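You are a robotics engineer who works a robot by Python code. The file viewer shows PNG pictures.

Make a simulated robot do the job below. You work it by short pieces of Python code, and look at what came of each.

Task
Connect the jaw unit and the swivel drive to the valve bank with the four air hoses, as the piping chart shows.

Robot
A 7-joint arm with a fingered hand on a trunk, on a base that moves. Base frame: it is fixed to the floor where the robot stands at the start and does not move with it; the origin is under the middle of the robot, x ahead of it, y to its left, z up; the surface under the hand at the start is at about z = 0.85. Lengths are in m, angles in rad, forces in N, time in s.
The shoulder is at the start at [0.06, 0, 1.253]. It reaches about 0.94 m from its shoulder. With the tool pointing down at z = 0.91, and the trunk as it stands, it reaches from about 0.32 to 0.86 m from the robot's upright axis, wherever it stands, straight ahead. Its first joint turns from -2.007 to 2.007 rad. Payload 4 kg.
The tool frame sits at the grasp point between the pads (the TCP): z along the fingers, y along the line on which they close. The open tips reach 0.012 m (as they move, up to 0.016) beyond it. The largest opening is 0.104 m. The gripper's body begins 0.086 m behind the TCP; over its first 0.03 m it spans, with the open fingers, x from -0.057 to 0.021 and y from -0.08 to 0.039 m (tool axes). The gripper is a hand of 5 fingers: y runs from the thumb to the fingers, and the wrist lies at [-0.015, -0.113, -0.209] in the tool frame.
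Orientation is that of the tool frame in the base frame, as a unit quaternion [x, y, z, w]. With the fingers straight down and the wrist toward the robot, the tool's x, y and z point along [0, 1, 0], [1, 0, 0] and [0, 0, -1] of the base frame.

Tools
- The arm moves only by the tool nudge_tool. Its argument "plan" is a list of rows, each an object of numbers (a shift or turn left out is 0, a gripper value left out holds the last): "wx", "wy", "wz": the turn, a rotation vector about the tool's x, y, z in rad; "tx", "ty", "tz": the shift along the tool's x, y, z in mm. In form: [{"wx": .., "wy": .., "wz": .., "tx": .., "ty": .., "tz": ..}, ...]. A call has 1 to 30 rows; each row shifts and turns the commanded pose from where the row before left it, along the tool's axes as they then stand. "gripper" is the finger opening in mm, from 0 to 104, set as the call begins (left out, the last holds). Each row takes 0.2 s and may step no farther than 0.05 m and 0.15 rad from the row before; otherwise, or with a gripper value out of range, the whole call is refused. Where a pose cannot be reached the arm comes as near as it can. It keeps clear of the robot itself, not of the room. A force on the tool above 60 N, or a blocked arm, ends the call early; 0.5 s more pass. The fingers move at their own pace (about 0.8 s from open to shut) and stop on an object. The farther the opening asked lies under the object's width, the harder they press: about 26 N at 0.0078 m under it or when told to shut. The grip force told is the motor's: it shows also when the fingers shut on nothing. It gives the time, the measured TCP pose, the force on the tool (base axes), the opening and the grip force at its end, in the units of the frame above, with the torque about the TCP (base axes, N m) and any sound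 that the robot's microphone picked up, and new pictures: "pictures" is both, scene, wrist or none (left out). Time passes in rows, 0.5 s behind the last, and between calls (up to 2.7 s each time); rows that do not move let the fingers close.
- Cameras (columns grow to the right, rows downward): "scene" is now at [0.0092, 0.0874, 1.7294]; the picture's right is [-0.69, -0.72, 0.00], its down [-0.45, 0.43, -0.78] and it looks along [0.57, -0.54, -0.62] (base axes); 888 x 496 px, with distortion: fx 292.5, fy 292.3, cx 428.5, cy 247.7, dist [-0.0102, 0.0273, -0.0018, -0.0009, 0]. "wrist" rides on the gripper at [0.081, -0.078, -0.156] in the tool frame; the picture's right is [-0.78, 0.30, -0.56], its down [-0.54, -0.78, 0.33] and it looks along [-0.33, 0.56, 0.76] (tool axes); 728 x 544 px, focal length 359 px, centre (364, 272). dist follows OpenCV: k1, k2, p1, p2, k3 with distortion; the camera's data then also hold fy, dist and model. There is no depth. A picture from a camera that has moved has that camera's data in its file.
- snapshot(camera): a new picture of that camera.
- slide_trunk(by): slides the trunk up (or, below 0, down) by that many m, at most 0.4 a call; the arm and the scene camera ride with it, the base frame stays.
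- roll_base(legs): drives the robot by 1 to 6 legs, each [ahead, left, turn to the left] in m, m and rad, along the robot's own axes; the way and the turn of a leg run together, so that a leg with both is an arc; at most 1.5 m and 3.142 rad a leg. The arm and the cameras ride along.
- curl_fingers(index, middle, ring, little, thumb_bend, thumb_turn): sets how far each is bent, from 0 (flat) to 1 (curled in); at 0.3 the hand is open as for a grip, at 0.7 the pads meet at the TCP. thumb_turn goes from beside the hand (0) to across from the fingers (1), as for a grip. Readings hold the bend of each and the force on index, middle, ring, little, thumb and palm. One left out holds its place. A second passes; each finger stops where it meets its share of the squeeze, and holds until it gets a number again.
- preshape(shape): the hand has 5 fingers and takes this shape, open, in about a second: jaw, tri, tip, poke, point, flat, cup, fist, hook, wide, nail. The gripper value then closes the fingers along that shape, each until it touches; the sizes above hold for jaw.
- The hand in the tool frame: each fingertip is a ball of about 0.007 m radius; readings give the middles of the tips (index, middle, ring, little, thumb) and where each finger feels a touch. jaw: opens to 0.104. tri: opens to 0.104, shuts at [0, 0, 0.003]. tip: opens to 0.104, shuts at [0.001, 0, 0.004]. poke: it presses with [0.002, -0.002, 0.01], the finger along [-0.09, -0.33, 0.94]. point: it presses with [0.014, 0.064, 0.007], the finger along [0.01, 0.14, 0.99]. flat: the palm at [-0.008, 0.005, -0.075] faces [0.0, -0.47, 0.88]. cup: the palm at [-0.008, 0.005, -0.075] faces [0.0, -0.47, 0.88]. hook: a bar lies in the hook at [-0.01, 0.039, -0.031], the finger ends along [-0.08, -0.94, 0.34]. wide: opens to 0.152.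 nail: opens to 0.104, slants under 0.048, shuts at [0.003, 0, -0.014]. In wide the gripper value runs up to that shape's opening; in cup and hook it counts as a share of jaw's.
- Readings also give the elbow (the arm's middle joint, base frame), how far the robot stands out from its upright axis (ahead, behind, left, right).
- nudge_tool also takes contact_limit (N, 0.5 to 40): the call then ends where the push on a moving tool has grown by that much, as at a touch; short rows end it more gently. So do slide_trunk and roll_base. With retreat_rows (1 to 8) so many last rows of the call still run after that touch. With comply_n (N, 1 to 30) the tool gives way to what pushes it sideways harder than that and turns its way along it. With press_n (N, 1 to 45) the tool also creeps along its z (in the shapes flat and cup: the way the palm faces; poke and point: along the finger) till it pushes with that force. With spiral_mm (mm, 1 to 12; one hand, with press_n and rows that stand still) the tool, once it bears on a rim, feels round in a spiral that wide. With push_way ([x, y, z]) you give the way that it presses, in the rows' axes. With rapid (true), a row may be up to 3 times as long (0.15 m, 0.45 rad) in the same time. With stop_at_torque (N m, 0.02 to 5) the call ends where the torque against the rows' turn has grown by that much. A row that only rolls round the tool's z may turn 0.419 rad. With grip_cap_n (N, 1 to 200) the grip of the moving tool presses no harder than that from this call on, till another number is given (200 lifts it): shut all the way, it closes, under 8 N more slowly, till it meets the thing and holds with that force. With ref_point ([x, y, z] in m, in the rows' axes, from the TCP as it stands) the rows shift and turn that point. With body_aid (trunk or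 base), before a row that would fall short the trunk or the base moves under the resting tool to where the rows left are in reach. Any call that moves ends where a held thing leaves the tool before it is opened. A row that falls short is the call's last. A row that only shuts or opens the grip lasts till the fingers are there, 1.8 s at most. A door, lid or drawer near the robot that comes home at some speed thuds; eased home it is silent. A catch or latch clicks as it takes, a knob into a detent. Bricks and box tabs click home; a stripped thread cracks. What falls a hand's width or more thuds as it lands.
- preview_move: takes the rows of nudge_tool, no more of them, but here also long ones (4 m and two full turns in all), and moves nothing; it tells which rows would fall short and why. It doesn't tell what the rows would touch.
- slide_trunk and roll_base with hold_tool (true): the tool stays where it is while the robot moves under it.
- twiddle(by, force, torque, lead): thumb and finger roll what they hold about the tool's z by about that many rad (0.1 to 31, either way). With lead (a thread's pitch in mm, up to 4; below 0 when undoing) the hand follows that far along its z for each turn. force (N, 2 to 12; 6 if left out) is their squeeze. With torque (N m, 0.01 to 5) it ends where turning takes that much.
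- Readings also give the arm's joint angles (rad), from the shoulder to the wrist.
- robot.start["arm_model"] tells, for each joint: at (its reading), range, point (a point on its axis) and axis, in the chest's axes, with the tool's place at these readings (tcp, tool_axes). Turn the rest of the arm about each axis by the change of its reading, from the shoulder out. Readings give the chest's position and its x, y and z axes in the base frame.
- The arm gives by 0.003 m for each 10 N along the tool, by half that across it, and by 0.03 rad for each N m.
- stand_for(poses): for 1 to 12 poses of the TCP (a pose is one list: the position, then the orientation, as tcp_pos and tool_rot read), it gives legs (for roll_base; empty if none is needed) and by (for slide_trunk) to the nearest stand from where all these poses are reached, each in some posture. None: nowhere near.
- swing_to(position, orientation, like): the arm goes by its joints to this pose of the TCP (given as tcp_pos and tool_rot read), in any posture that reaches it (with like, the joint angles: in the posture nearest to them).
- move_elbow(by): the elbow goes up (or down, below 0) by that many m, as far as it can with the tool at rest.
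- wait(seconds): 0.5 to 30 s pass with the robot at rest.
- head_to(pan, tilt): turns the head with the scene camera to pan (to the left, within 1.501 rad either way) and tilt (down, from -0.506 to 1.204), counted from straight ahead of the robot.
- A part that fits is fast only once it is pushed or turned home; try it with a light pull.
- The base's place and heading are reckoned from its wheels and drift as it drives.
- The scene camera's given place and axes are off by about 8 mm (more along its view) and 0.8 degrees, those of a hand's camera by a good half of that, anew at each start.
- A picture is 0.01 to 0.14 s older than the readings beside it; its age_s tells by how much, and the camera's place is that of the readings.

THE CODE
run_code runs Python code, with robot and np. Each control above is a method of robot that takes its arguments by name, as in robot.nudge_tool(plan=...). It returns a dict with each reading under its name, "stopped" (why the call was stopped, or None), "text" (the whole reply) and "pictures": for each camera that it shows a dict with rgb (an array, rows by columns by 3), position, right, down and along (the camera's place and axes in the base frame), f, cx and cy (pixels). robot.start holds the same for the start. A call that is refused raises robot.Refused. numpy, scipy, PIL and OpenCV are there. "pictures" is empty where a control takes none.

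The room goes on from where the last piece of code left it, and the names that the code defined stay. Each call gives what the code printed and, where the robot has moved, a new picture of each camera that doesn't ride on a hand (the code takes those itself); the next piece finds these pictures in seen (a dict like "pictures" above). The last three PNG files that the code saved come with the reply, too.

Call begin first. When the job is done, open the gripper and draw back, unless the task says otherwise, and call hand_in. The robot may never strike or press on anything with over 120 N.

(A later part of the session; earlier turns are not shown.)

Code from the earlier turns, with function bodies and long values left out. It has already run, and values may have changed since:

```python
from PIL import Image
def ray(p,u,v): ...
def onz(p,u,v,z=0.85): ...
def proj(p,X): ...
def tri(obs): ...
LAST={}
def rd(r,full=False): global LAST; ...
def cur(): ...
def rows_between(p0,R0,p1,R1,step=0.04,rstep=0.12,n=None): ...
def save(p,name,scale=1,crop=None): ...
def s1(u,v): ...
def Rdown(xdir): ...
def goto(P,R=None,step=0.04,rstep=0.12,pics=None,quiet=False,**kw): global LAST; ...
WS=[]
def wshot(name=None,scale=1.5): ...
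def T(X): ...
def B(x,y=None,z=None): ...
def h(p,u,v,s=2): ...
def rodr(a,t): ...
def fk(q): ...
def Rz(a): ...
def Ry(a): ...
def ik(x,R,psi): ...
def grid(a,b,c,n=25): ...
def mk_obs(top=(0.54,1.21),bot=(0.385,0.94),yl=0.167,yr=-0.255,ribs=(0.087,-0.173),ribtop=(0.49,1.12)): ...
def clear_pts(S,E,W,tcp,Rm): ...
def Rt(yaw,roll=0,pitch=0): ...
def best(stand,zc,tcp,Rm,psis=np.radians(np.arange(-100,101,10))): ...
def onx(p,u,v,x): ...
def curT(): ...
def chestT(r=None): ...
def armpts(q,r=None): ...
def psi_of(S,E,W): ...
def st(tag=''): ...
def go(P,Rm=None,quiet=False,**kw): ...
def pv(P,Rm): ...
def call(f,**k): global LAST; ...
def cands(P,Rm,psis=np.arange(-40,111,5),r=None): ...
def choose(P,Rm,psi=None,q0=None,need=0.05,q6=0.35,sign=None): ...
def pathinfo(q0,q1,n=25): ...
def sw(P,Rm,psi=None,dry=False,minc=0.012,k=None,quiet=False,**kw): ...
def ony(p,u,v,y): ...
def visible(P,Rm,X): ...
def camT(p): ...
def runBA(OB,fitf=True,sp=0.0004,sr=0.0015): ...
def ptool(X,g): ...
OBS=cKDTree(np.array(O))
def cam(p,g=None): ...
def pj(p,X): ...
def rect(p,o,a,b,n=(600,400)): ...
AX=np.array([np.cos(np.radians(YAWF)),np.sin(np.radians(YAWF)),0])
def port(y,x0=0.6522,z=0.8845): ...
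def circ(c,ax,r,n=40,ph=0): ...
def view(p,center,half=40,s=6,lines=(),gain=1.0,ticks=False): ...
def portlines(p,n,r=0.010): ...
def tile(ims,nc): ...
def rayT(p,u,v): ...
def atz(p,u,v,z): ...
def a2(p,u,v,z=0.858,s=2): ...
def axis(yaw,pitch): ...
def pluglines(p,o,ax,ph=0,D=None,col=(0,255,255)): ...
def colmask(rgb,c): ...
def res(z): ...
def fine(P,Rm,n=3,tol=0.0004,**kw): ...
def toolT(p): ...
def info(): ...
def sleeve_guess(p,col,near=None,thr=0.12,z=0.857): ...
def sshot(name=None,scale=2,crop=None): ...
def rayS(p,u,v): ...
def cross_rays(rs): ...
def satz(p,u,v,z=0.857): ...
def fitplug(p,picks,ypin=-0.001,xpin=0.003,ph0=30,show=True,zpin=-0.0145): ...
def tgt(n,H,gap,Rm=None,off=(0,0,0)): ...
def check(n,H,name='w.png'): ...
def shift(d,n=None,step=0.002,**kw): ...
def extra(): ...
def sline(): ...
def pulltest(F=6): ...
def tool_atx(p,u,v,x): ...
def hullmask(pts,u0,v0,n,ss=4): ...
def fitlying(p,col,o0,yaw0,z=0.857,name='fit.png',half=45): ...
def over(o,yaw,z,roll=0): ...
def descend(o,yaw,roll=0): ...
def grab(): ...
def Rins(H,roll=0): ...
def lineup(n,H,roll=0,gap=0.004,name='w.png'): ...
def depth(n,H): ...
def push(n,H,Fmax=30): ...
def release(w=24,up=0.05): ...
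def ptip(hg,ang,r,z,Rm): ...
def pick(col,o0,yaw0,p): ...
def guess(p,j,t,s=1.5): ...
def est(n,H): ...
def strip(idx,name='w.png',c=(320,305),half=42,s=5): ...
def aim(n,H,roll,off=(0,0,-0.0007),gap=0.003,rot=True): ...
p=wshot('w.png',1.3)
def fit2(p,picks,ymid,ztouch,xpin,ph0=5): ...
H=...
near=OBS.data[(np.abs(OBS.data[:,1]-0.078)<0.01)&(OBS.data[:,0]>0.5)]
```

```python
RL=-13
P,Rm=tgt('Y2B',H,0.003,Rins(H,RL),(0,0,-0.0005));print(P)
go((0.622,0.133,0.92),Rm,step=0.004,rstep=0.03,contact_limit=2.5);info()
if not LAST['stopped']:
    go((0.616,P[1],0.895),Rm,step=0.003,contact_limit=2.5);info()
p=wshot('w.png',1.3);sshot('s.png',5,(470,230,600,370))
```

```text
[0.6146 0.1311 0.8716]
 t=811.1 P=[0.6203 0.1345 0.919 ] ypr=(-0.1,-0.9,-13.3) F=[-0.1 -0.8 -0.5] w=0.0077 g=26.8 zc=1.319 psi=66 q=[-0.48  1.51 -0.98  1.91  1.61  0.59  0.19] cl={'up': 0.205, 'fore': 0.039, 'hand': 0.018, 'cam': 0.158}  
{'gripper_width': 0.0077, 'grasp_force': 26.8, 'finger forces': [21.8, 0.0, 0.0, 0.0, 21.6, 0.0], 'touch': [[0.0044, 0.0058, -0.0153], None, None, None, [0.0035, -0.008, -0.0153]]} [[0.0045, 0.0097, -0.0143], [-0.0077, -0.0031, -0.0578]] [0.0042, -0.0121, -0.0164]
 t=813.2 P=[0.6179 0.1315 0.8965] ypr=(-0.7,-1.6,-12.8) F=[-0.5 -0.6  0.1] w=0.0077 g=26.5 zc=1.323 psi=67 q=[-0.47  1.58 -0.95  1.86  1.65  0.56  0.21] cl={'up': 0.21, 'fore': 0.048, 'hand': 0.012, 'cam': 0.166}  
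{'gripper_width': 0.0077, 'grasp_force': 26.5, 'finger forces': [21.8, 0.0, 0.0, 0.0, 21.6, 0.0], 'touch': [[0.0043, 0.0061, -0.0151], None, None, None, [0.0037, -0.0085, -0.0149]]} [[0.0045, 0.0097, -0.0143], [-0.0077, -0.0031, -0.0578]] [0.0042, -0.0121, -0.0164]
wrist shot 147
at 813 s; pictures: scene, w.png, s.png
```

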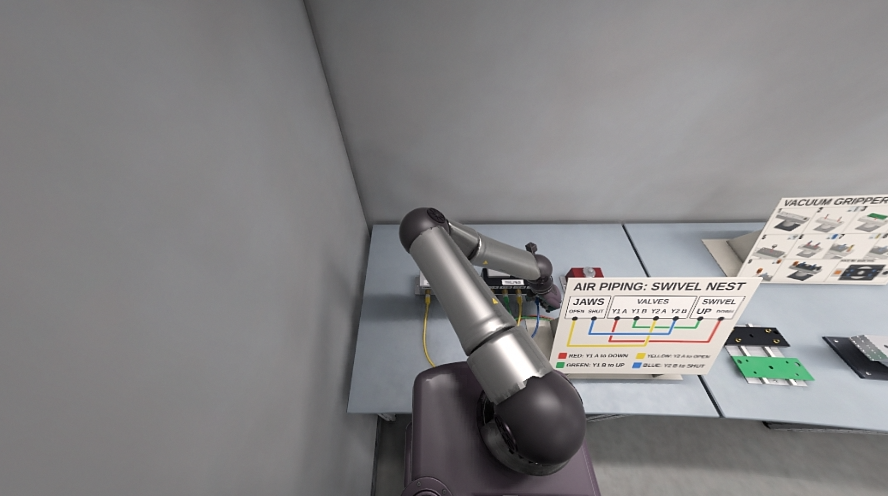

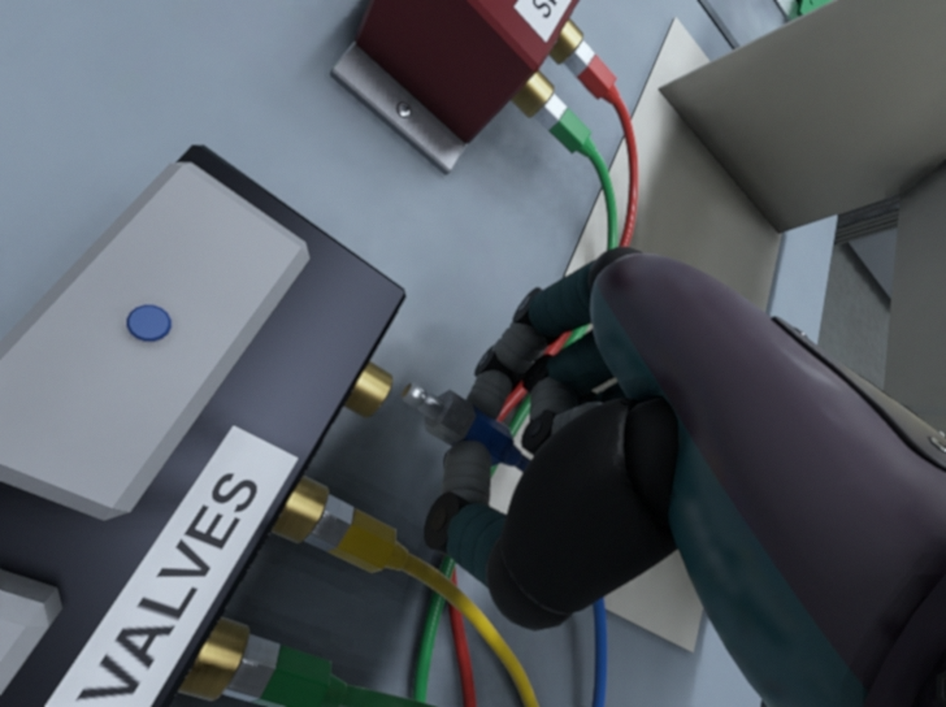

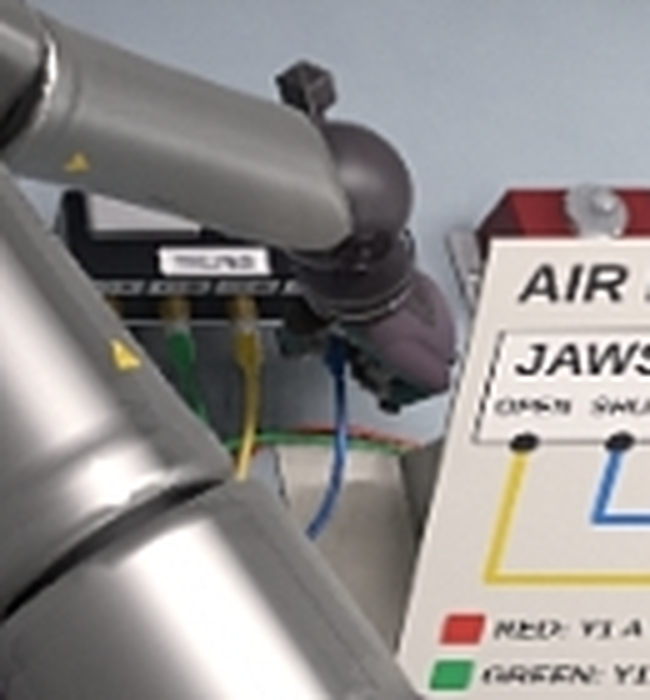

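```python
go(P,Rm,step=0.003,contact_limit=2.5);info()
if not LAST['stopped']: aim('Y2B',H,RL,off=(0,0,-0.0005),gap=0.003,rot=False)
```

```text
t=815.5 P=[0.6161 0.1314 0.871 ] ypr=(-0.7,-1.1,-13.3) F=[-0.1  0.2 -0.2] w=0.0077 g=25.6 zc=1.321 psi=67 q=[-0.45  1.62 -0.91  1.83  1.72  0.54  0.17] cl={'up': 0.217, 'fore': 0.055, 'hand': 0.006, 'cam': 0.159}  
{'gripper_width': 0.0077, 'grasp_force': 25.6, 'finger forces': [21.8, 0.0, 0.1, 0.1, 21.7, 0.0], 'touch': [[0.0039, 0.0065, -0.0142], None, None, None, [0.0039, -0.0076, -0.0157]]} [[0.0045, 0.0097, -0.0143], [-0.0077, -0.0031, -0.0578]] [0.0042, -0.0121, -0.0164]
wrist shot 148
err [ 1.8 -1.  -0.7]
wrist shot 149
err [-0.9 -0.8 -0.9]
wrist shot 150
err [-0.9 -0.7 -1. ]
wrist shot 151
err [2.  1.5 0.7]
wrist shot 152
ball - port (mm) [-7.7 -1.3  0.6]
at 818 s; pictures: scene, w.png
```

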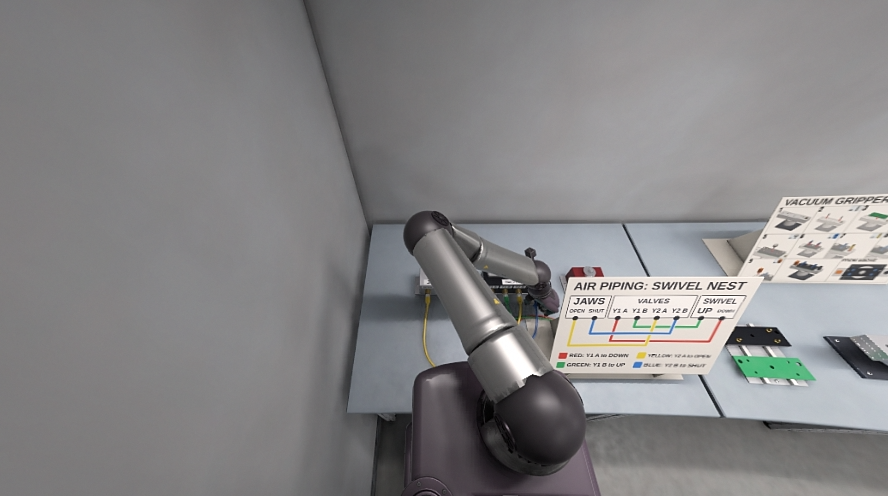

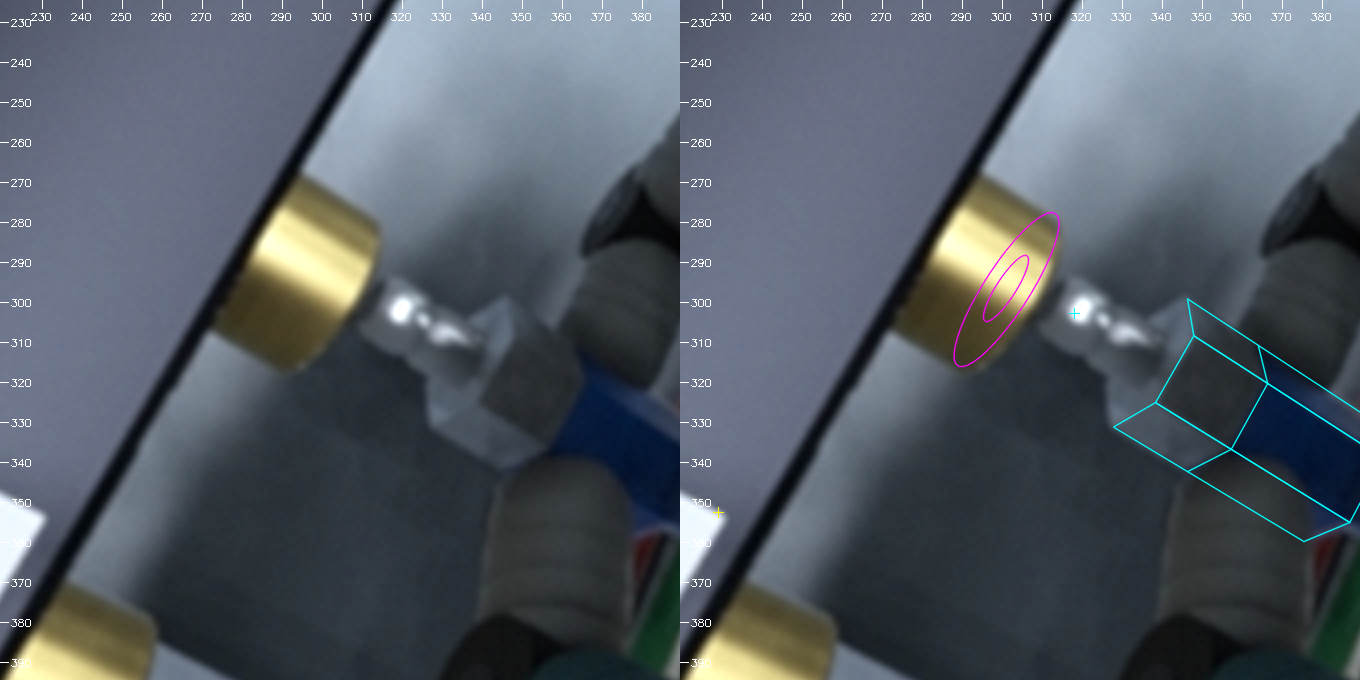

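```python
idx=[]
shift((0.0012,0.0015,-0.0002),n=1);sline();print(est('Y2B',H)*1000);idx.append(len(WS)-1)
shift((0.0012,0.0,0.0),n=1);sline();print(est('Y2B',H)*1000);idx.append(len(WS)-1)
strip(idx,c=(315,302),half=40,s=7)
```

```text
P=[0.6154 0.1326 0.8742] F=[-0.7 -0.3 -0.8] w=0.0077 g=26.0 ff=(21.9, 21.7) tips=(0.0045, 0.0042)  
wrist shot 153
[-5.8707  0.9945  1.3506]
P=[0.6166 0.1318 0.8722] F=[-0.4 -0.2  0.6] w=0.0077 g=26.2 ff=(21.8, 21.6) tips=(0.0045, 0.0042)  
wrist shot 154
[-4.9853  0.9551  0.2406]
at 819 s; pictures: scene, w.png
```

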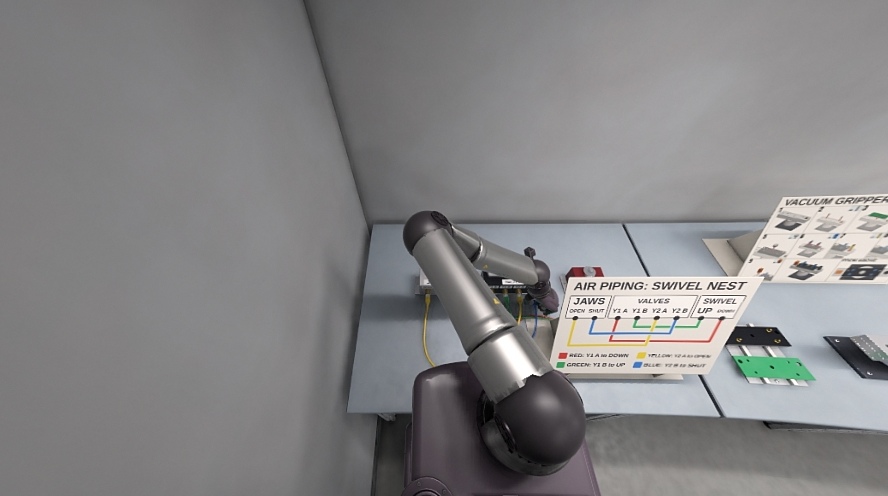

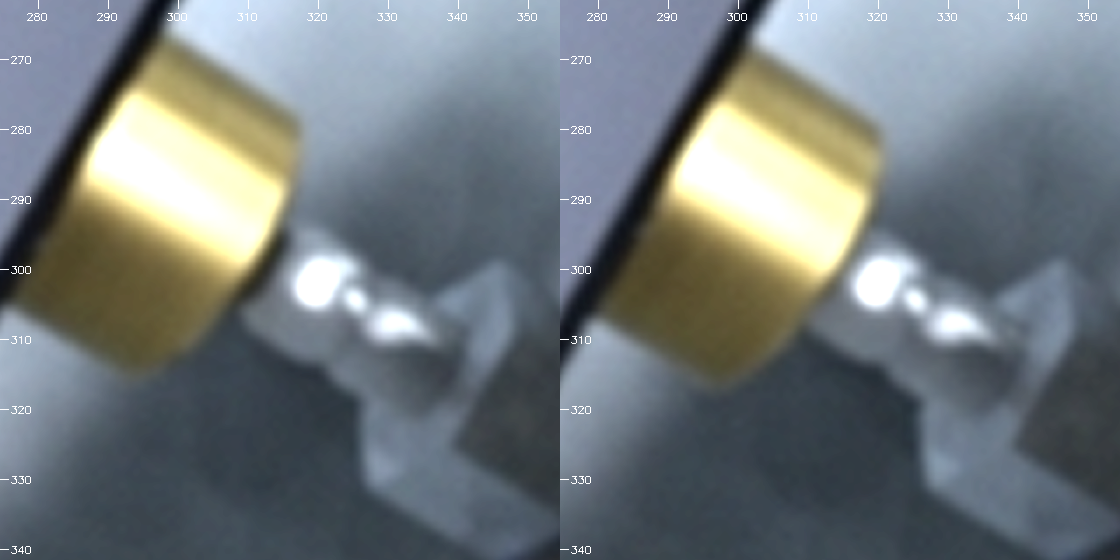

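```python
def feel(n,H,first=(0,0,0),N=6):
    idx=[]
    for i in range(N):
        shift(AX*0.0016+(np.array(first) if i==0 else 0),n=1);sline();e=est(n,H);print(e*1000);idx.append(len(WS)-1)
        if T(LAST['ft_force'])[0]<-4.5 or e[0]>0.001:break
    strip(idx[-4:]);return e
e=feel('Y2B',H,(-0.0005,0,-0.0009))
```

```text
P=[0.6177 0.1321 0.8703] F=[-0.8  0.5 -0.7] w=0.0077 g=25.8 ff=(21.7, 21.6) tips=(0.0045, 0.0042)  
wrist shot 155
[-3.8956  1.2354 -0.7304]
P=[0.6174 0.1324 0.8709] F=[-0.3  0.1  0. ] w=0.0077 g=26.4 ff=(21.8, 21.6) tips=(0.0045, 0.0042)  
wrist shot 156
[-3.4903  0.8952 -1.1773]
P=[0.6197 0.131  0.8713] F=[-1.1  0.3 -0.3] w=0.0077 g=26.2 ff=(21.8, 21.7) tips=(0.0045, 0.0042)  
wrist shot 157
[-1.483   0.582  -0.5399]
P=[0.6203 0.1323 0.8706] F=[-3.7  3.3  0.9] w=0.0078 g=25.7 ff=(21.6, 23.1) tips=(0.0036, 0.0036)  
wrist shot 158
[-1.0068  1.0408 -1.2656]
P=[0.6207 0.1327 0.8711] F=[-4.7  1.5 -1.1] w=0.0078 g=26.0 ff=(21.4, 22.1) tips=(0.0036, 0.0036)  
wrist shot 159
[-0.0258  1.2611 -1.0088]
at 822 s; pictures: scene, w.png
```

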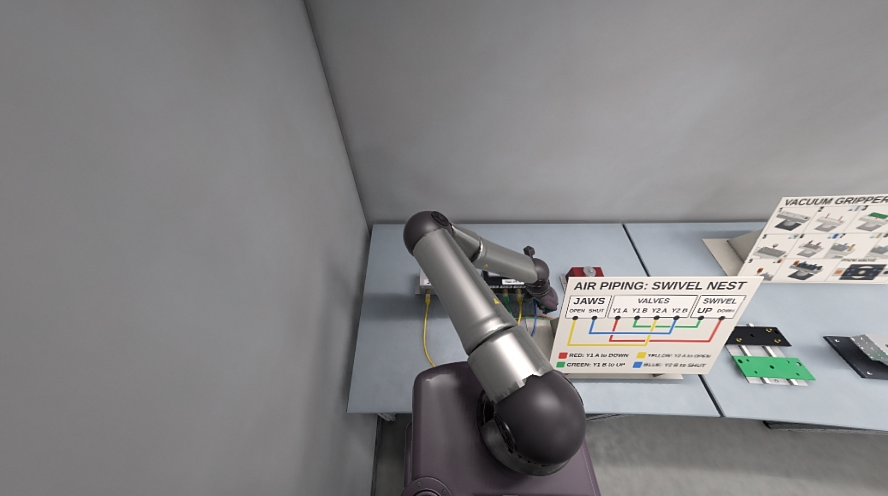

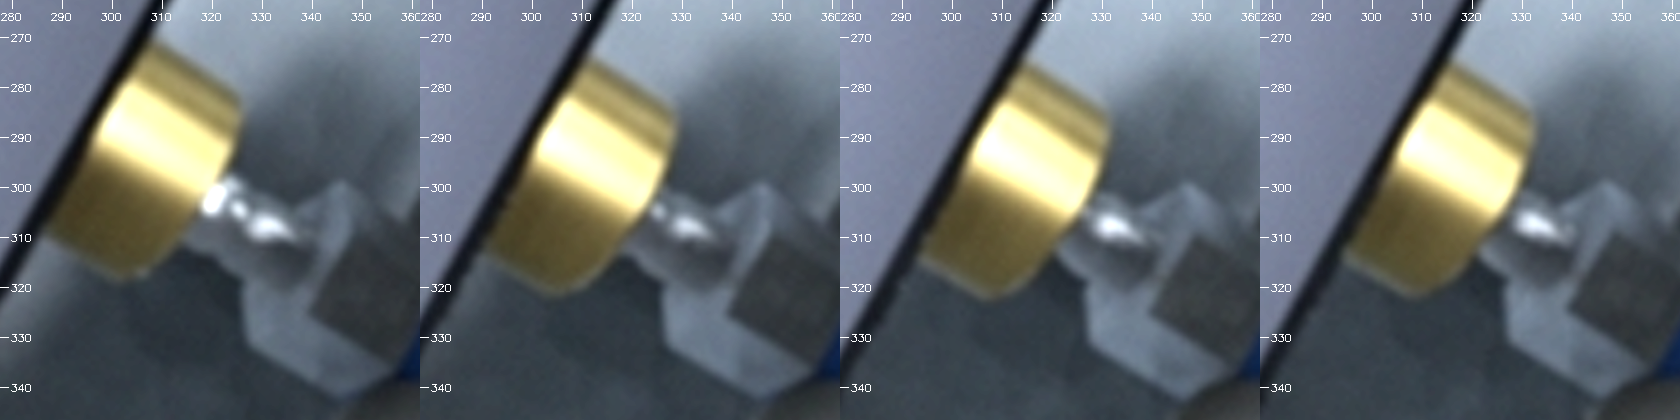

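```python
shift(AX*0.002,n=1);sline()
ok=push('Y2B',H);print(ok);st()
if ok:
    p=pulltest();Image.fromarray(view(p,(345,320),85,5,[],1.6,True)).save('hand.png')
else: check('Y2B',H,'w.png')
```

```text
P=[0.6225 0.1333 0.8704] F=[-6.1  1.3  0.5] w=0.0078 g=25.8 ff=(21.2, 22.0) tips=(0.0036, 0.0036)  
d=2.7 P=[0.6243 0.1335 0.8696] F=[-6.2  1.7  0.1] w=0.0078 g=26.3 ff=(21.3, 21.8) tips=(0.0036, 0.0036)  
d=3.4 P=[0.625  0.1322 0.8706] F=[-8.7  0.6 -0.4] w=0.0078 g=26.3 ff=(21.3, 21.7) tips=(0.0041, 0.0036)  
d=4.1 P=[0.6257 0.1332 0.8709] F=[-10.6  -0.3   0.7] w=0.0077 g=25.5 ff=(21.2, 21.1) tips=(0.0041, 0.003)  
d=5.1 P=[0.6267 0.1315 0.871 ] F=[-11.6   1.2   0.9] w=0.0077 g=26.5 ff=(21.0, 21.0) tips=(0.0041, 0.003)  
d=6.7 P=[0.6283 0.1307 0.8703] F=[-13.7   1.5   0.8] w=0.0077 g=26.4 ff=(20.5, 21.9) tips=(0.0041, 0.002)  
d=7.2 P=[0.6288 0.1304 0.8702] F=[-16.3   1.8   1.5] w=0.0077 g=25.7 ff=(19.5, 22.8) tips=(0.0041, 0.002)  
d=7.0 P=[0.6286 0.1314 0.8702] F=[-17.    1.5   1.4] w=0.0077 g=26.3 ff=(20.3, 21.2) tips=(0.0041, 0.002)  
d=7.4 P=[0.629  0.1313 0.8701] F=[-17.8   2.    2.8] w=0.0077 g=26.2 ff=(19.2, 22.9) tips=(0.0041, 0.002)  
d=9.3 P=[0.6309 0.13   0.87  ] F=[-18.4   1.3   1.2] w=0.0076 g=25.5 ff=(20.3, 22.1) tips=(0.0041, -0.0007)  
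d=10.4 P=[0.632  0.1317 0.8705] F=[-20.1   1.3   0.2] w=0.0075 g=25.6 ff=(20.0, 22.1) tips=(0.0034, -0.0007)  
d=13.6 P=[0.6352 0.1299 0.8705] F=[-15.5  -0.3   0.8] w=0.0072 g=25.9 ff=(20.3, 22.3) tips=(0.0034, -0.0005) {'heard': 'snap'} 
True
 t=828.0 P=[0.6352 0.1299 0.8705] ypr=(-0.9,-1.1,-13.2) F=[-15.5  -0.3   0.8] w=0.0072 g=25.9 zc=1.311 psi=67 q=[-0.45  1.6  -0.94  1.78  1.59  0.56  0.3 ] cl={'up': 0.216, 'fore': 0.071, 'hand': 0.02, 'cam': 0.175}  [('heard', 'snap')]
P=[0.6347 0.1299 0.8704] F=[-11.4   1.    1. ] w=0.0072 g=26.1 ff=(20.8, 22.9) tips=(0.0039, 0.0)  
P=[0.6345 0.1314 0.8709] F=[-6.5  0.7  0.7] w=0.0072 g=26.0 ff=(21.6, 22.1) tips=(0.0039, 0.0)  
P=[0.6343 0.1315 0.871 ] F=[-4.9  0.6  0.3] w=0.0073 g=26.2 ff=(21.9, 21.7) tips=(0.0039, 0.0006)  
P=[0.6339 0.1316 0.8709] F=[-1.9 -1.7  1.7] w=0.0073 g=25.8 ff=(22.1, 21.9) tips=(0.0039, 0.0006)  
P=[0.6319 0.1317 0.871 ] F=[ 1.7 -1.6 -2. ] w=0.0073 g=25.6 ff=(22.8, 21.3) tips=(0.0039, 0.002)  
P=[0.6316 0.132  0.8712] F=[ 4.2 -1.7 -2.2] w=0.0073 g=26.0 ff=(23.6, 21.4) tips=(0.0027, 0.002)  
P=[0.6314 0.1329 0.872 ] F=[ 6.2 -0.7 -0.4] w=0.0073 g=26.4 ff=(23.6, 22.6) tips=(0.0044, 0.002)  
wrist shot 160
P=[0.634  0.1318 0.8718] F=[-1.9 -2.7 -0.9] w=0.0073 g=26.0 ff=(24.3, 22.1) tips=(0.0044, 0.0001)
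at 834 s; pictures: scene, hand.png
```

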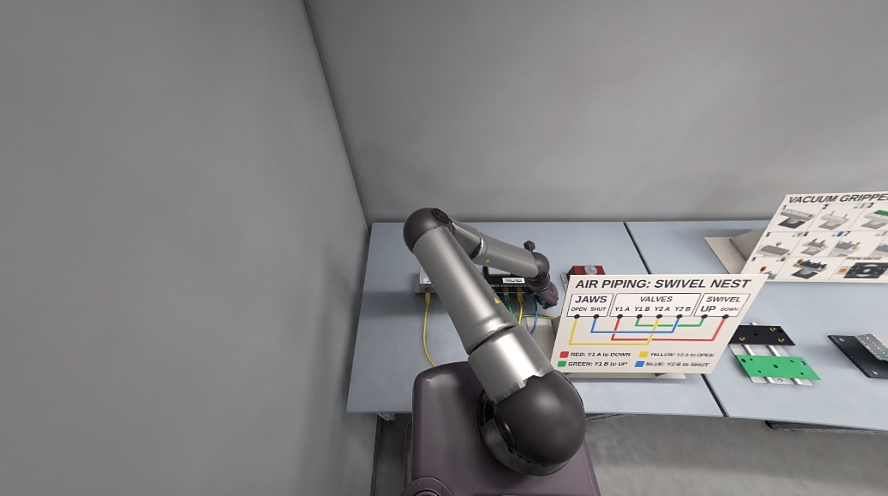

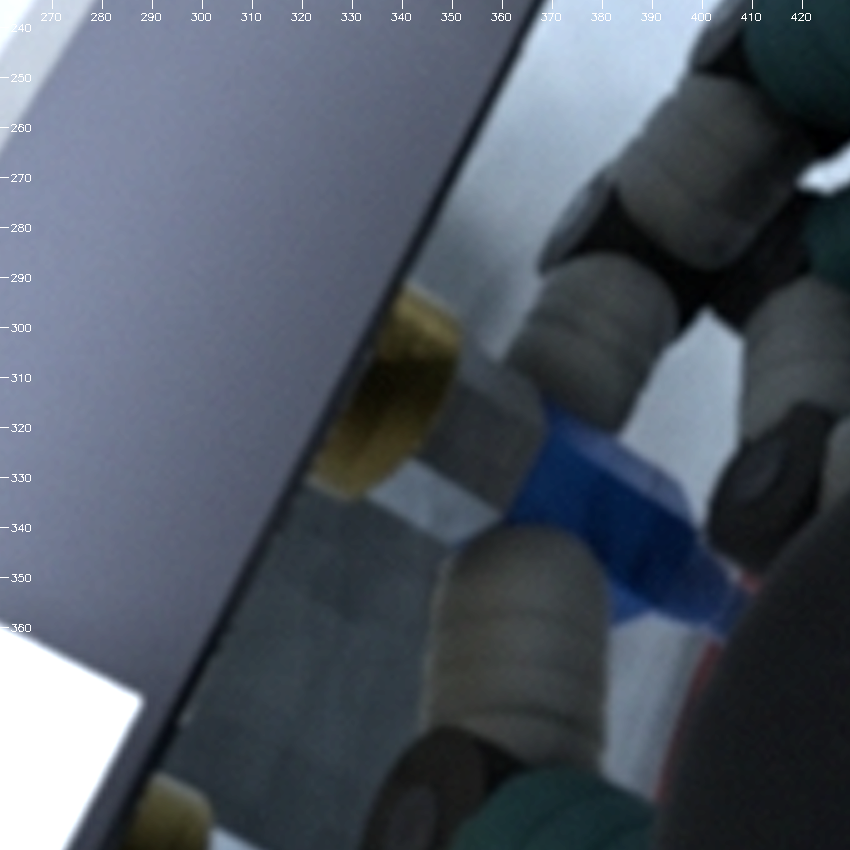

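```python
release(w=21,up=0.05)
go((0.66,0.18,0.985),Rt(0,-10),step=0.008,contact_limit=4)
sw((0.72,0.28,1.01),Rt(0,-3),psi=55,sign=1)
call('nudge_tool',plan=[{}]*2,gripper=28)
sw((0.80,0.35,0.98),Rt(3),psi=35,sign=1)
p=wshot('w.png',1.5)
```

```text
P=[0.6346 0.1321 0.8725] F=[-0.6 -1.7  1.9] w=0.0204 g=0.1 ff=(0.0, 2.2) tips=(0.0036, 0.0035)  
P=[0.6347 0.1276 0.8899] F=[ 0.2  1.  -0.3] w=0.0212 g=0.2 ff=(0.0, 0.1) tips=(0.0036, 0.0015)  
 t=838.8 P=[0.6343 0.1285 0.9406] ypr=(-0.8,-1.2,-13.2) F=[-0.9 -0.1 -0.5] w=0.0212 g=0.1 zc=1.309 psi=65 q=[-0.48  1.45 -1.03  1.9   1.48  0.63  0.28] cl={'up': 0.209, 'fore': 0.04, 'hand': 0.029, 'cam': 0.16}  
 t=842.2 P=[0.6605 0.1795 0.9855] ypr=(0.4,0.0,-10.2) F=[ 0.4 -0.1 -0.2] w=0.0212 g=0.0 zc=1.311 psi=68 q=[-0.69  1.41 -1.14  1.93  1.32  0.69  0.51] cl={'up': 0.147, 'fore': 0.089, 'hand': 0.074, 'cam': 0.178}  
plan psi 55 [-0.85  1.26 -1.01  1.74  0.6   0.69  1.33] {'up': 0.118, 'fore': 0.089, 'hand': 0.074, 'cam': 0.169} zmin 0.985 dev [0.005 0.002 0.007]
 t=843.8 P=[0.7207 0.2803 1.0103] ypr=(0.0,0.1,-3.0) F=[-0.   0.1 -0.4] w=0.0212 g=0.0 zc=1.309 psi=56 q=[-0.86  1.27 -1.03  1.74  0.63  0.71  1.31] cl={'up': 0.114, 'fore': 0.119, 'hand': 0.176, 'cam': 0.169}  
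plan psi 35 [-0.65  1.23 -0.64  1.36 -0.03  0.83  1.88] {'up': 0.114, 'fore': 0.119, 'hand': 0.173, 'cam': 0.093} zmin 0.979 dev [0.01  0.001 0.011]
 t=846.1 P=[0.7997 0.349  0.9795] ypr=(2.9,-0.2,0.1) F=[-0.1 -1.3 -0.7] w=0.0271 g=0.0 zc=1.310 psi=36 q=[-0.66  1.24 -0.65  1.36 -0.01  0.84  1.87] cl={'up': 0.164, 'fore': 0.169, 'hand': 0.173, 'cam': 0.093}  
wrist shot 161
at 846 s; pictures: scene, w.png
```

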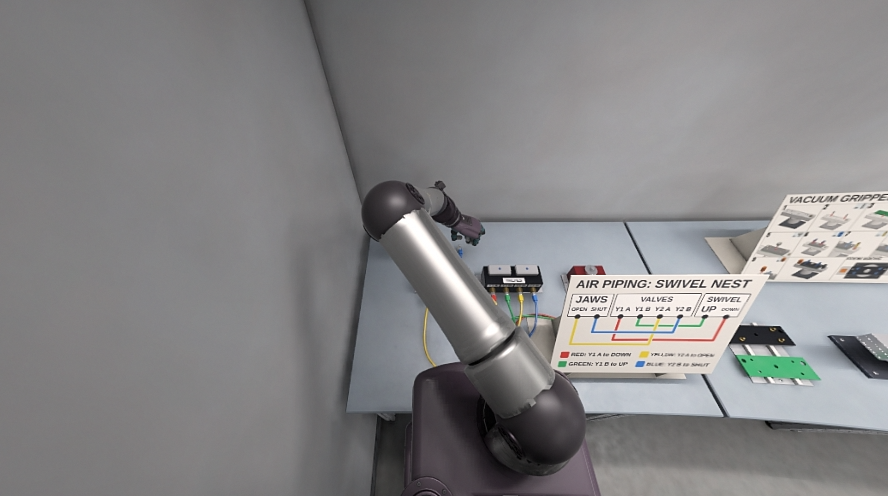

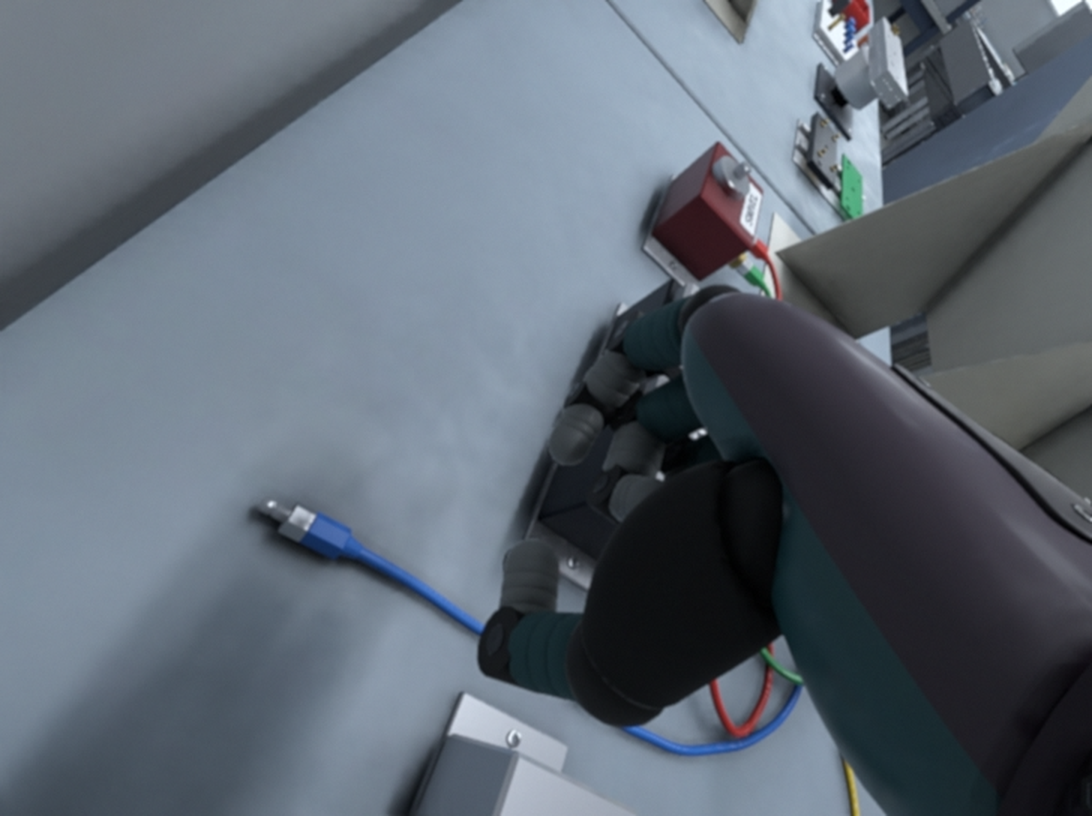

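```python
o,y=guess(WS[-1],(308,528),(263,507))
P,Rm=over(o,y,0.935);go(P,Rm,step=0.008,contact_limit=4)
p=wshot('w.png',1.5);print(pj(p,o)*1.5,pj(p,o+0.024*axis(y,0))*1.5)
```

```text
[0.8438 0.3579 0.857 ] 4.567965931354436
 t=848.9 P=[0.8371 0.3576 0.9353] ypr=(4.5,-0.1,-0.1) F=[1.2 0.7 0. ] w=0.0271 g=0.1 zc=1.310 psi=37 q=[-0.59  1.39 -0.62  1.14  0.    0.87  1.88] cl={'up': 0.175, 'fore': 0.142, 'hand': 0.136, 'cam': 0.058}  
wrist shot 162
[423.8645 533.6494] [374.5893 507.0237]
at 849 s; pictures: scene, w.png
```

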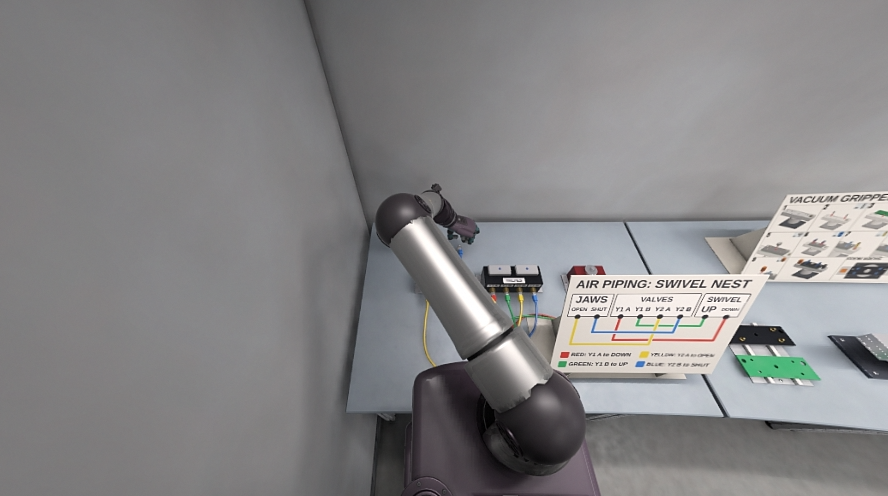

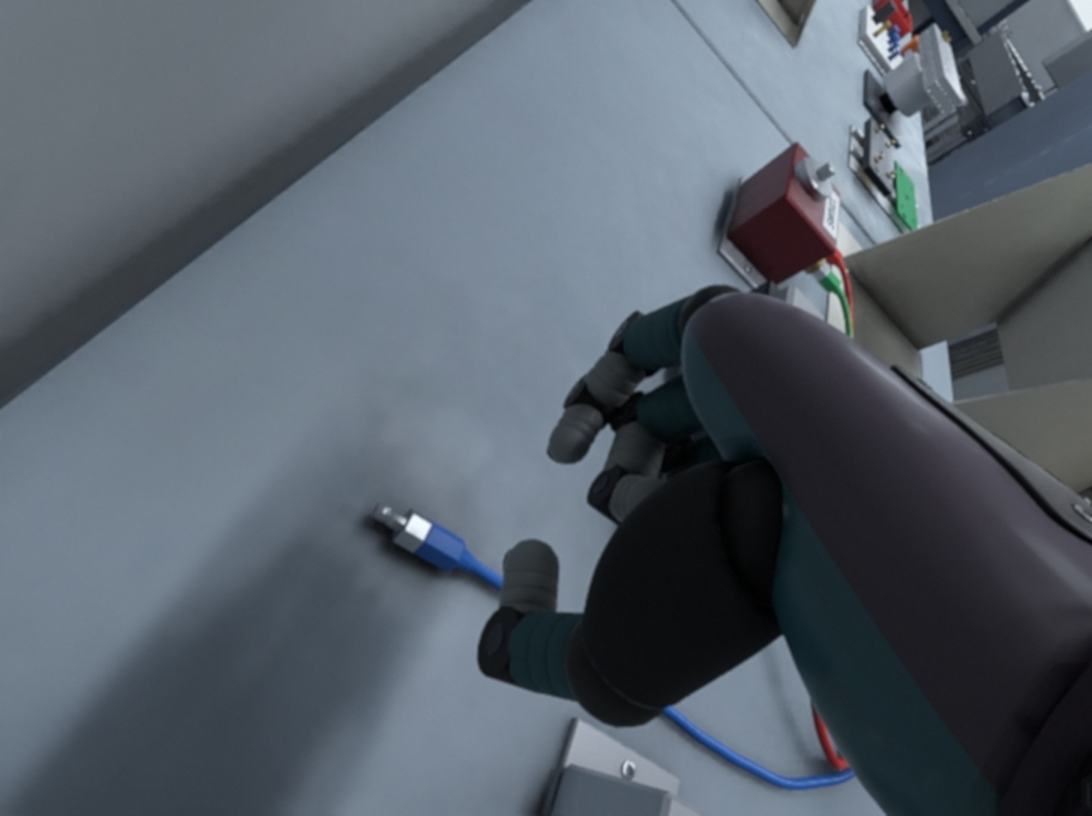

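```python
r=pick('blue',*guess(WS[-1],(423,538),(376,511)),WS[-1])
```

```text
[0.8433 0.3597 0.857 ] 2.9804662144999594
plug blue [0.8437 0.3593 0.857 ] yaw 2.2
 t=851.1 P=[0.8375 0.3604 0.8944] ypr=(2.6,0.1,0.2) F=[-0.3  0.3 -0.1] w=0.0271 g=0.0 zc=1.310 psi=38 q=[-0.58  1.49 -0.62  1.05  0.02  0.89  1.94] cl={'up': 0.178, 'fore': 0.138, 'hand': 0.136, 'cam': 0.055}  
wrist shot 163
plug blue [0.8459 0.3593 0.857 ] yaw 4.5
t=856.7 pos=[0.9024 0.1357 0.8436] rot=[ 0.995 -0.096  0.002  0.005] F=[0.5, -0.2, 0.1] T=[0.01, 0.01, 0.02] w=0.0282 g=0.1 stopped=stopped in row 12: the force on the tool changed by as much as was asked; the commanded pose now lies on the row's line, as far along as the tool got
 t=856.7 P=[0.8397 0.3573 0.8436] ypr=(3.5,0.3,0.5) F=[ 0.5 -0.1  0.1] w=0.0282 g=0.1 zc=1.310 psi=39 q=[-0.55  1.62 -0.61  0.94  0.03  0.87  1.97] cl={'up': 0.185, 'fore': 0.139, 'hand': 0.134, 'cam': 0.055} STOP stopped in row 12: the force on the tool changed by as much as was asked; the commanded pose now lies on the row's line, as far along as the tool got 
{'gripper_width': 0.0282, 'grasp_force': 0.1, 'finger forces': [0.2, 0.1, 0.0, 0.0, 0.0, 0.0]} [[0.0017, 0.0221, -0.0144], [-0.0078, -0.0041, -0.0468]] [0.0017, -0.0216, -0.0147]
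P=[0.8405 0.3574 0.842 ] F=[-0.4  0.6  4.1] w=0.009 g=26.2 ff=(24.6, 23.7) tips=(0.0035, 0.0027)  
{'gripper_width': 0.009, 'grasp_force': 26.2, 'finger forces': [24.6, 0.1, 0.0, 0.1, 23.7, 0.0], 'touch': [[0.003, 0.0065, -0.0134], None, None, None, [0.0033, -0.009, -0.0141]]} [[0.0035, 0.01, -0.0154], [-0.0082, -0.0029, -0.0567]] [0.0027, -0.0121, -0.0161]
P=[0.8402 0.3576 0.8652] F=[-0.2  0.1 -0.2] w=0.008 g=26.4 ff=(21.7, 21.8) tips=(0.0032, 0.0029)  
{'gripper_width': 0.008, 'grasp_force': 26.4, 'finger forces': [21.7, 0.0, 0.0, 0.0, 21.8, 0.0], 'touch': [[0.0039, 0.0063, -0.0145], None, None, None, [0.0038, -0.0091, -0.0138]]} [[0.0032, 0.0106, -0.0148], [-0.008, -0.0013, -0.0592]] [0.0029, -0.0127, -0.0154]
wrist shot 164
at 861 s; pictures: scene, fit.png, hand.png
```

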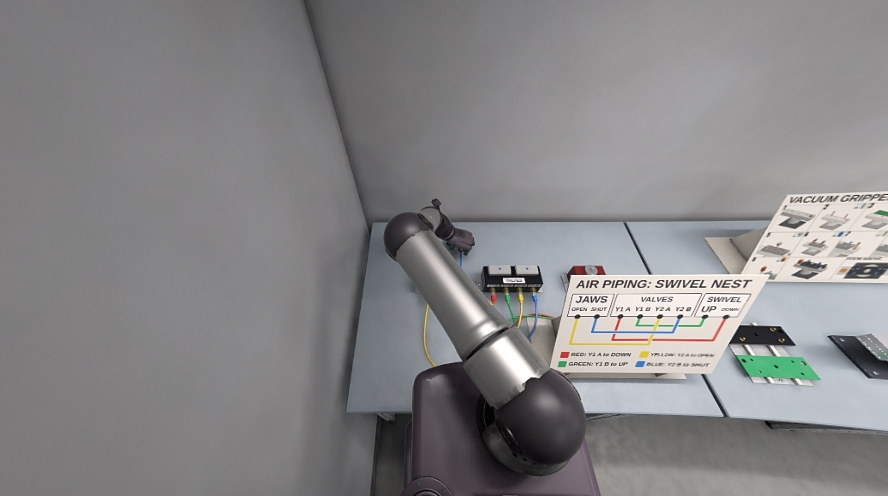

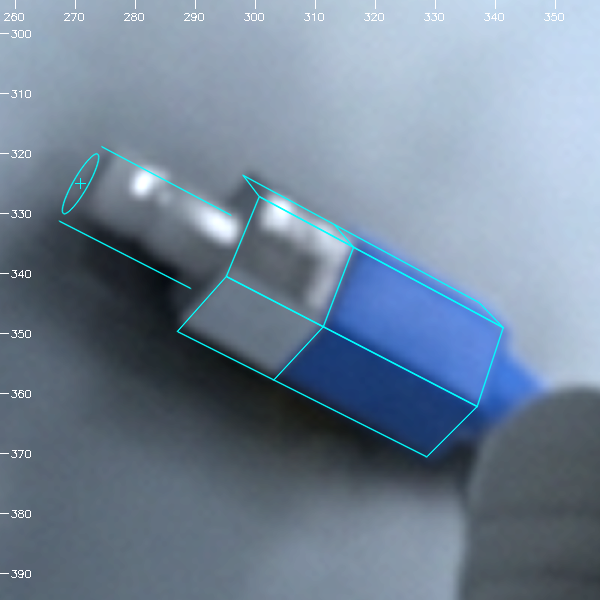

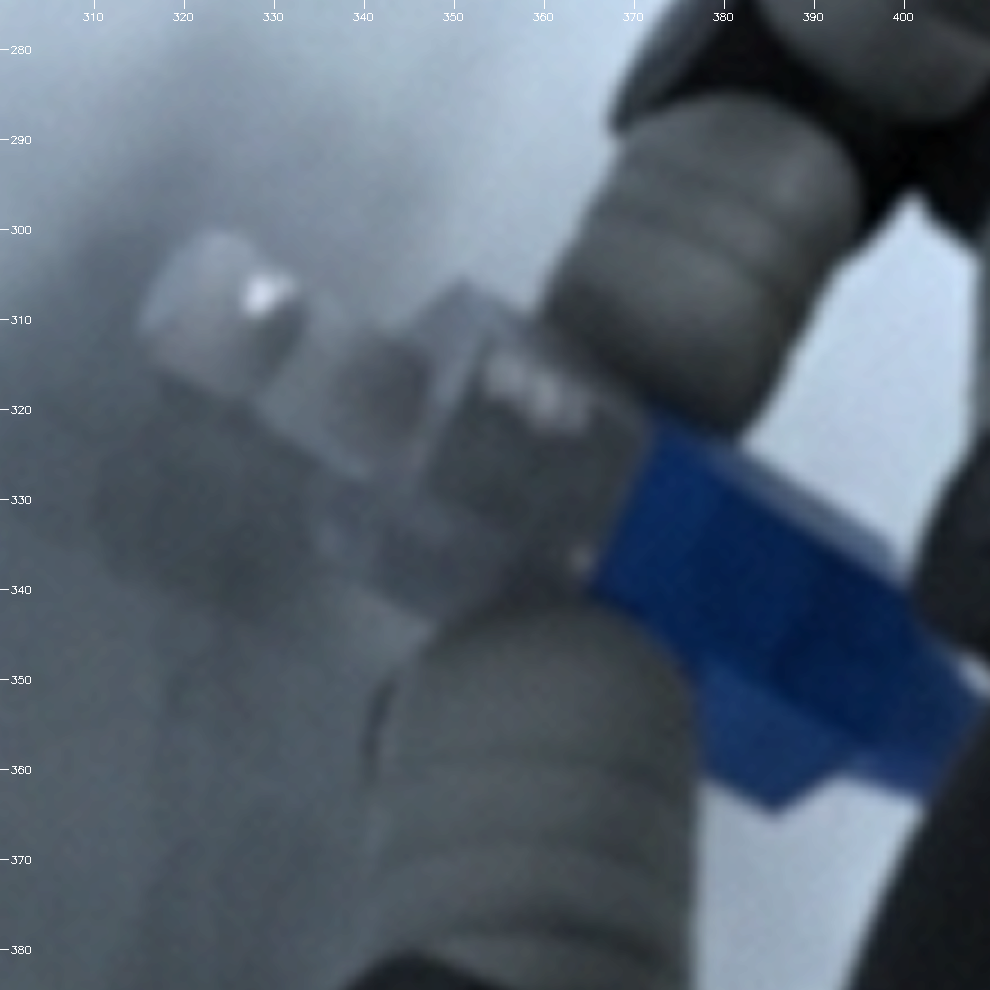

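```python
go((0.825,0.358,0.93),Rt(2),step=0.01,contact_limit=6)
go((0.76,0.36,0.985),Rt(0),step=0.012)
for k in cands((0.615,0.437,0.872),Rt(0,-15),np.arange(-20,70,10)):
    if k['mg']>0.15: print('  ',int(k['psi']),k['q'].round(2),{a:round(b,3) for a,b in k['cl'].items()})
sw((0.66,0.385,0.99),Rt(0,-6),psi=25,sign=1)
sw((0.61,0.425,0.95),Rt(0,-13),psi=25,sign=1)
go((0.607,0.436,0.91),Rt(0,-15),step=0.008,contact_limit=4)
info()
p=wshot('w.png',1.3);Image.fromarray(view(p,(355,330),55,9,[],1.6,True)).save('hand.png')
```

```text
t=864.1 P=[0.825  0.3586 0.9302] ypr=(2.0,-0.3,0.0) F=[-0.   0.5 -0.5] w=0.008 g=26.1 zc=1.310 psi=37 q=[-0.61  1.39 -0.63  1.17  0.02  0.88  1.91] cl={'up': 0.17, 'fore': 0.15, 'hand': 0.147, 'cam': 0.066}  
 t=866.1 P=[0.7586 0.3609 0.9834] ypr=(-0.1,0.2,-0.3) F=[-0.4  0.8  0.1] w=0.008 g=26.6 zc=1.310 psi=36 q=[-0.75  1.19 -0.66  1.5   0.02  0.8   1.93] cl={'up': 0.146, 'fore': 0.151, 'hand': 0.213, 'cam': 0.131}  
   -20 [-0.17  1.2   0.33  1.84  1.88 -0.71 -0.05] {'up': 0.24, 'fore': 0.208, 'hand': 0.208, 'cam': 0.243}
   -10 [-0.31  1.17  0.17  1.84  2.06 -0.58 -0.14] {'up': 0.262, 'fore': 0.208, 'hand': 0.208, 'cam': 0.243}
   0 [-0.46  1.16  0.    1.84 -0.84  0.47  2.84] {'up': 0.225, 'fore': 0.208, 'hand': 0.208, 'cam': 0.243}
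   0 [-0.46  1.16  0.    1.84  2.3  -0.47 -0.3 ] {'up': 0.225, 'fore': 0.208, 'hand': 0.208, 'cam': 0.243}
   10 [-0.61  1.17 -0.17  1.84 -0.49  0.38  2.58] {'up': 0.182, 'fore': 0.187, 'hand': 0.208, 'cam': 0.243}
   10 [-0.61  1.17 -0.17  1.84  2.65 -0.38 -0.57] {'up': 0.182, 'fore': 0.187, 'hand': 0.208, 'cam': 0.243}
   20 [-0.76  1.2  -0.33  1.84 -0.03  0.34  2.2 ] {'up': 0.143, 'fore': 0.148, 'hand': 0.208, 'cam': 0.243}
   30 [-0.89  1.26 -0.48  1.84  0.44  0.37  1.81] {'up': 0.108, 'fore': 0.113, 'hand': 0.208, 'cam': 0.243}
   30 [-0.89  1.26 -0.48  1.84 -2.7  -0.37 -1.34] {'up': 0.108, 'fore': 0.113, 'hand': 0.208, 'cam': 0.243}
   40 [-1.01  1.33 -0.62  1.84  0.81  0.45  1.53] {'up': 0.078, 'fore': 0.083, 'hand': 0.208, 'cam': 0.243}
   40 [-1.01  1.33 -0.62  1.84 -2.34 -0.45 -1.62] {'up': 0.078, 'fore': 0.083, 'hand': 0.208, 'cam': 0.243}
   50 [-1.12  1.42 -0.75  1.84  1.06  0.57  1.36] {'up': 0.055, 'fore': 0.06, 'hand': 0.208, 'cam': 0.243}
   50 [-1.12  1.42 -0.75  1.84 -2.08 -0.57 -1.79] {'up': 0.055, 'fore': 0.06, 'hand': 0.208, 'cam': 0.243}
   60 [-1.22  1.52 -0.86  1.84  1.24  0.69  1.26] {'up': 0.038, 'fore': 0.043, 'hand': 0.208, 'cam': 0.243}
   60 [-1.22  1.52 -0.86  1.84 -1.9  -0.69 -1.88] {'up': 0.038, 'fore': 0.043, 'hand': 0.208, 'cam': 0.243}
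plan psi 25 [-0.8   0.97 -0.52  1.86 -0.11  0.62  2.1 ] {'up': 0.146, 'fore': 0.151, 'hand': 0.213, 'cam': 0.132} zmin 0.983 dev [0.003 0.002 0.   ]
 t=867.4 P=[0.6594 0.3866 0.989 ] ypr=(0.0,-0.2,-6.1) F=[-0.3  0.2  0.1] w=0.008 g=25.3 zc=1.309 psi=26 q=[-0.82  0.98 -0.55  1.86 -0.06  0.62  2.06] cl={'up': 0.154, 'fore': 0.159, 'hand': 0.219, 'cam': 0.229}  
plan psi 25 [-0.88  1.02 -0.49  1.97  0.13  0.45  2.  ] {'up': 0.137, 'fore': 0.142, 'hand': 0.212, 'cam': 0.228} zmin 0.950 dev [0.    0.002 0.002]
 t=868.6 P=[0.6095 0.4238 0.9496] ypr=(-0.2,-0.2,-13.0) F=[-0.1 -0.1  0.8] w=0.0077 g=26.2 zc=1.309 psi=25 q=[-0.88  1.02 -0.49  1.96  0.14  0.46  2.  ] cl={'up': 0.136, 'fore': 0.141, 'hand': 0.211, 'cam': 0.25}  
 t=870.8 P=[0.6076 0.4366 0.9108] ypr=(-0.1,-0.0,-14.8) F=[0.1 0.4 0.1] w=0.0077 g=25.8 zc=1.309 psi=24 q=[-0.85  1.11 -0.43  1.92  0.18  0.38  2.  ] cl={'up': 0.13, 'fore': 0.135, 'hand': 0.207, 'cam': 0.243}  
{'gripper_width': 0.0077, 'grasp_force': 25.8, 'finger forces': [21.8, 0.1, 0.1, 0.1, 21.8, 0.0], 'touch': [[0.0016, 0.0061, -0.0136], None, None, None, [0.0029, -0.0088, -0.0134]]} [[0.0032, 0.0106, -0.0148], [-0.008, -0.0013, -0.0592]] [0.0029, -0.0127, -0.0154]
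wrist shot 165
at 871 s; pictures: scene, w.png, hand.png
```

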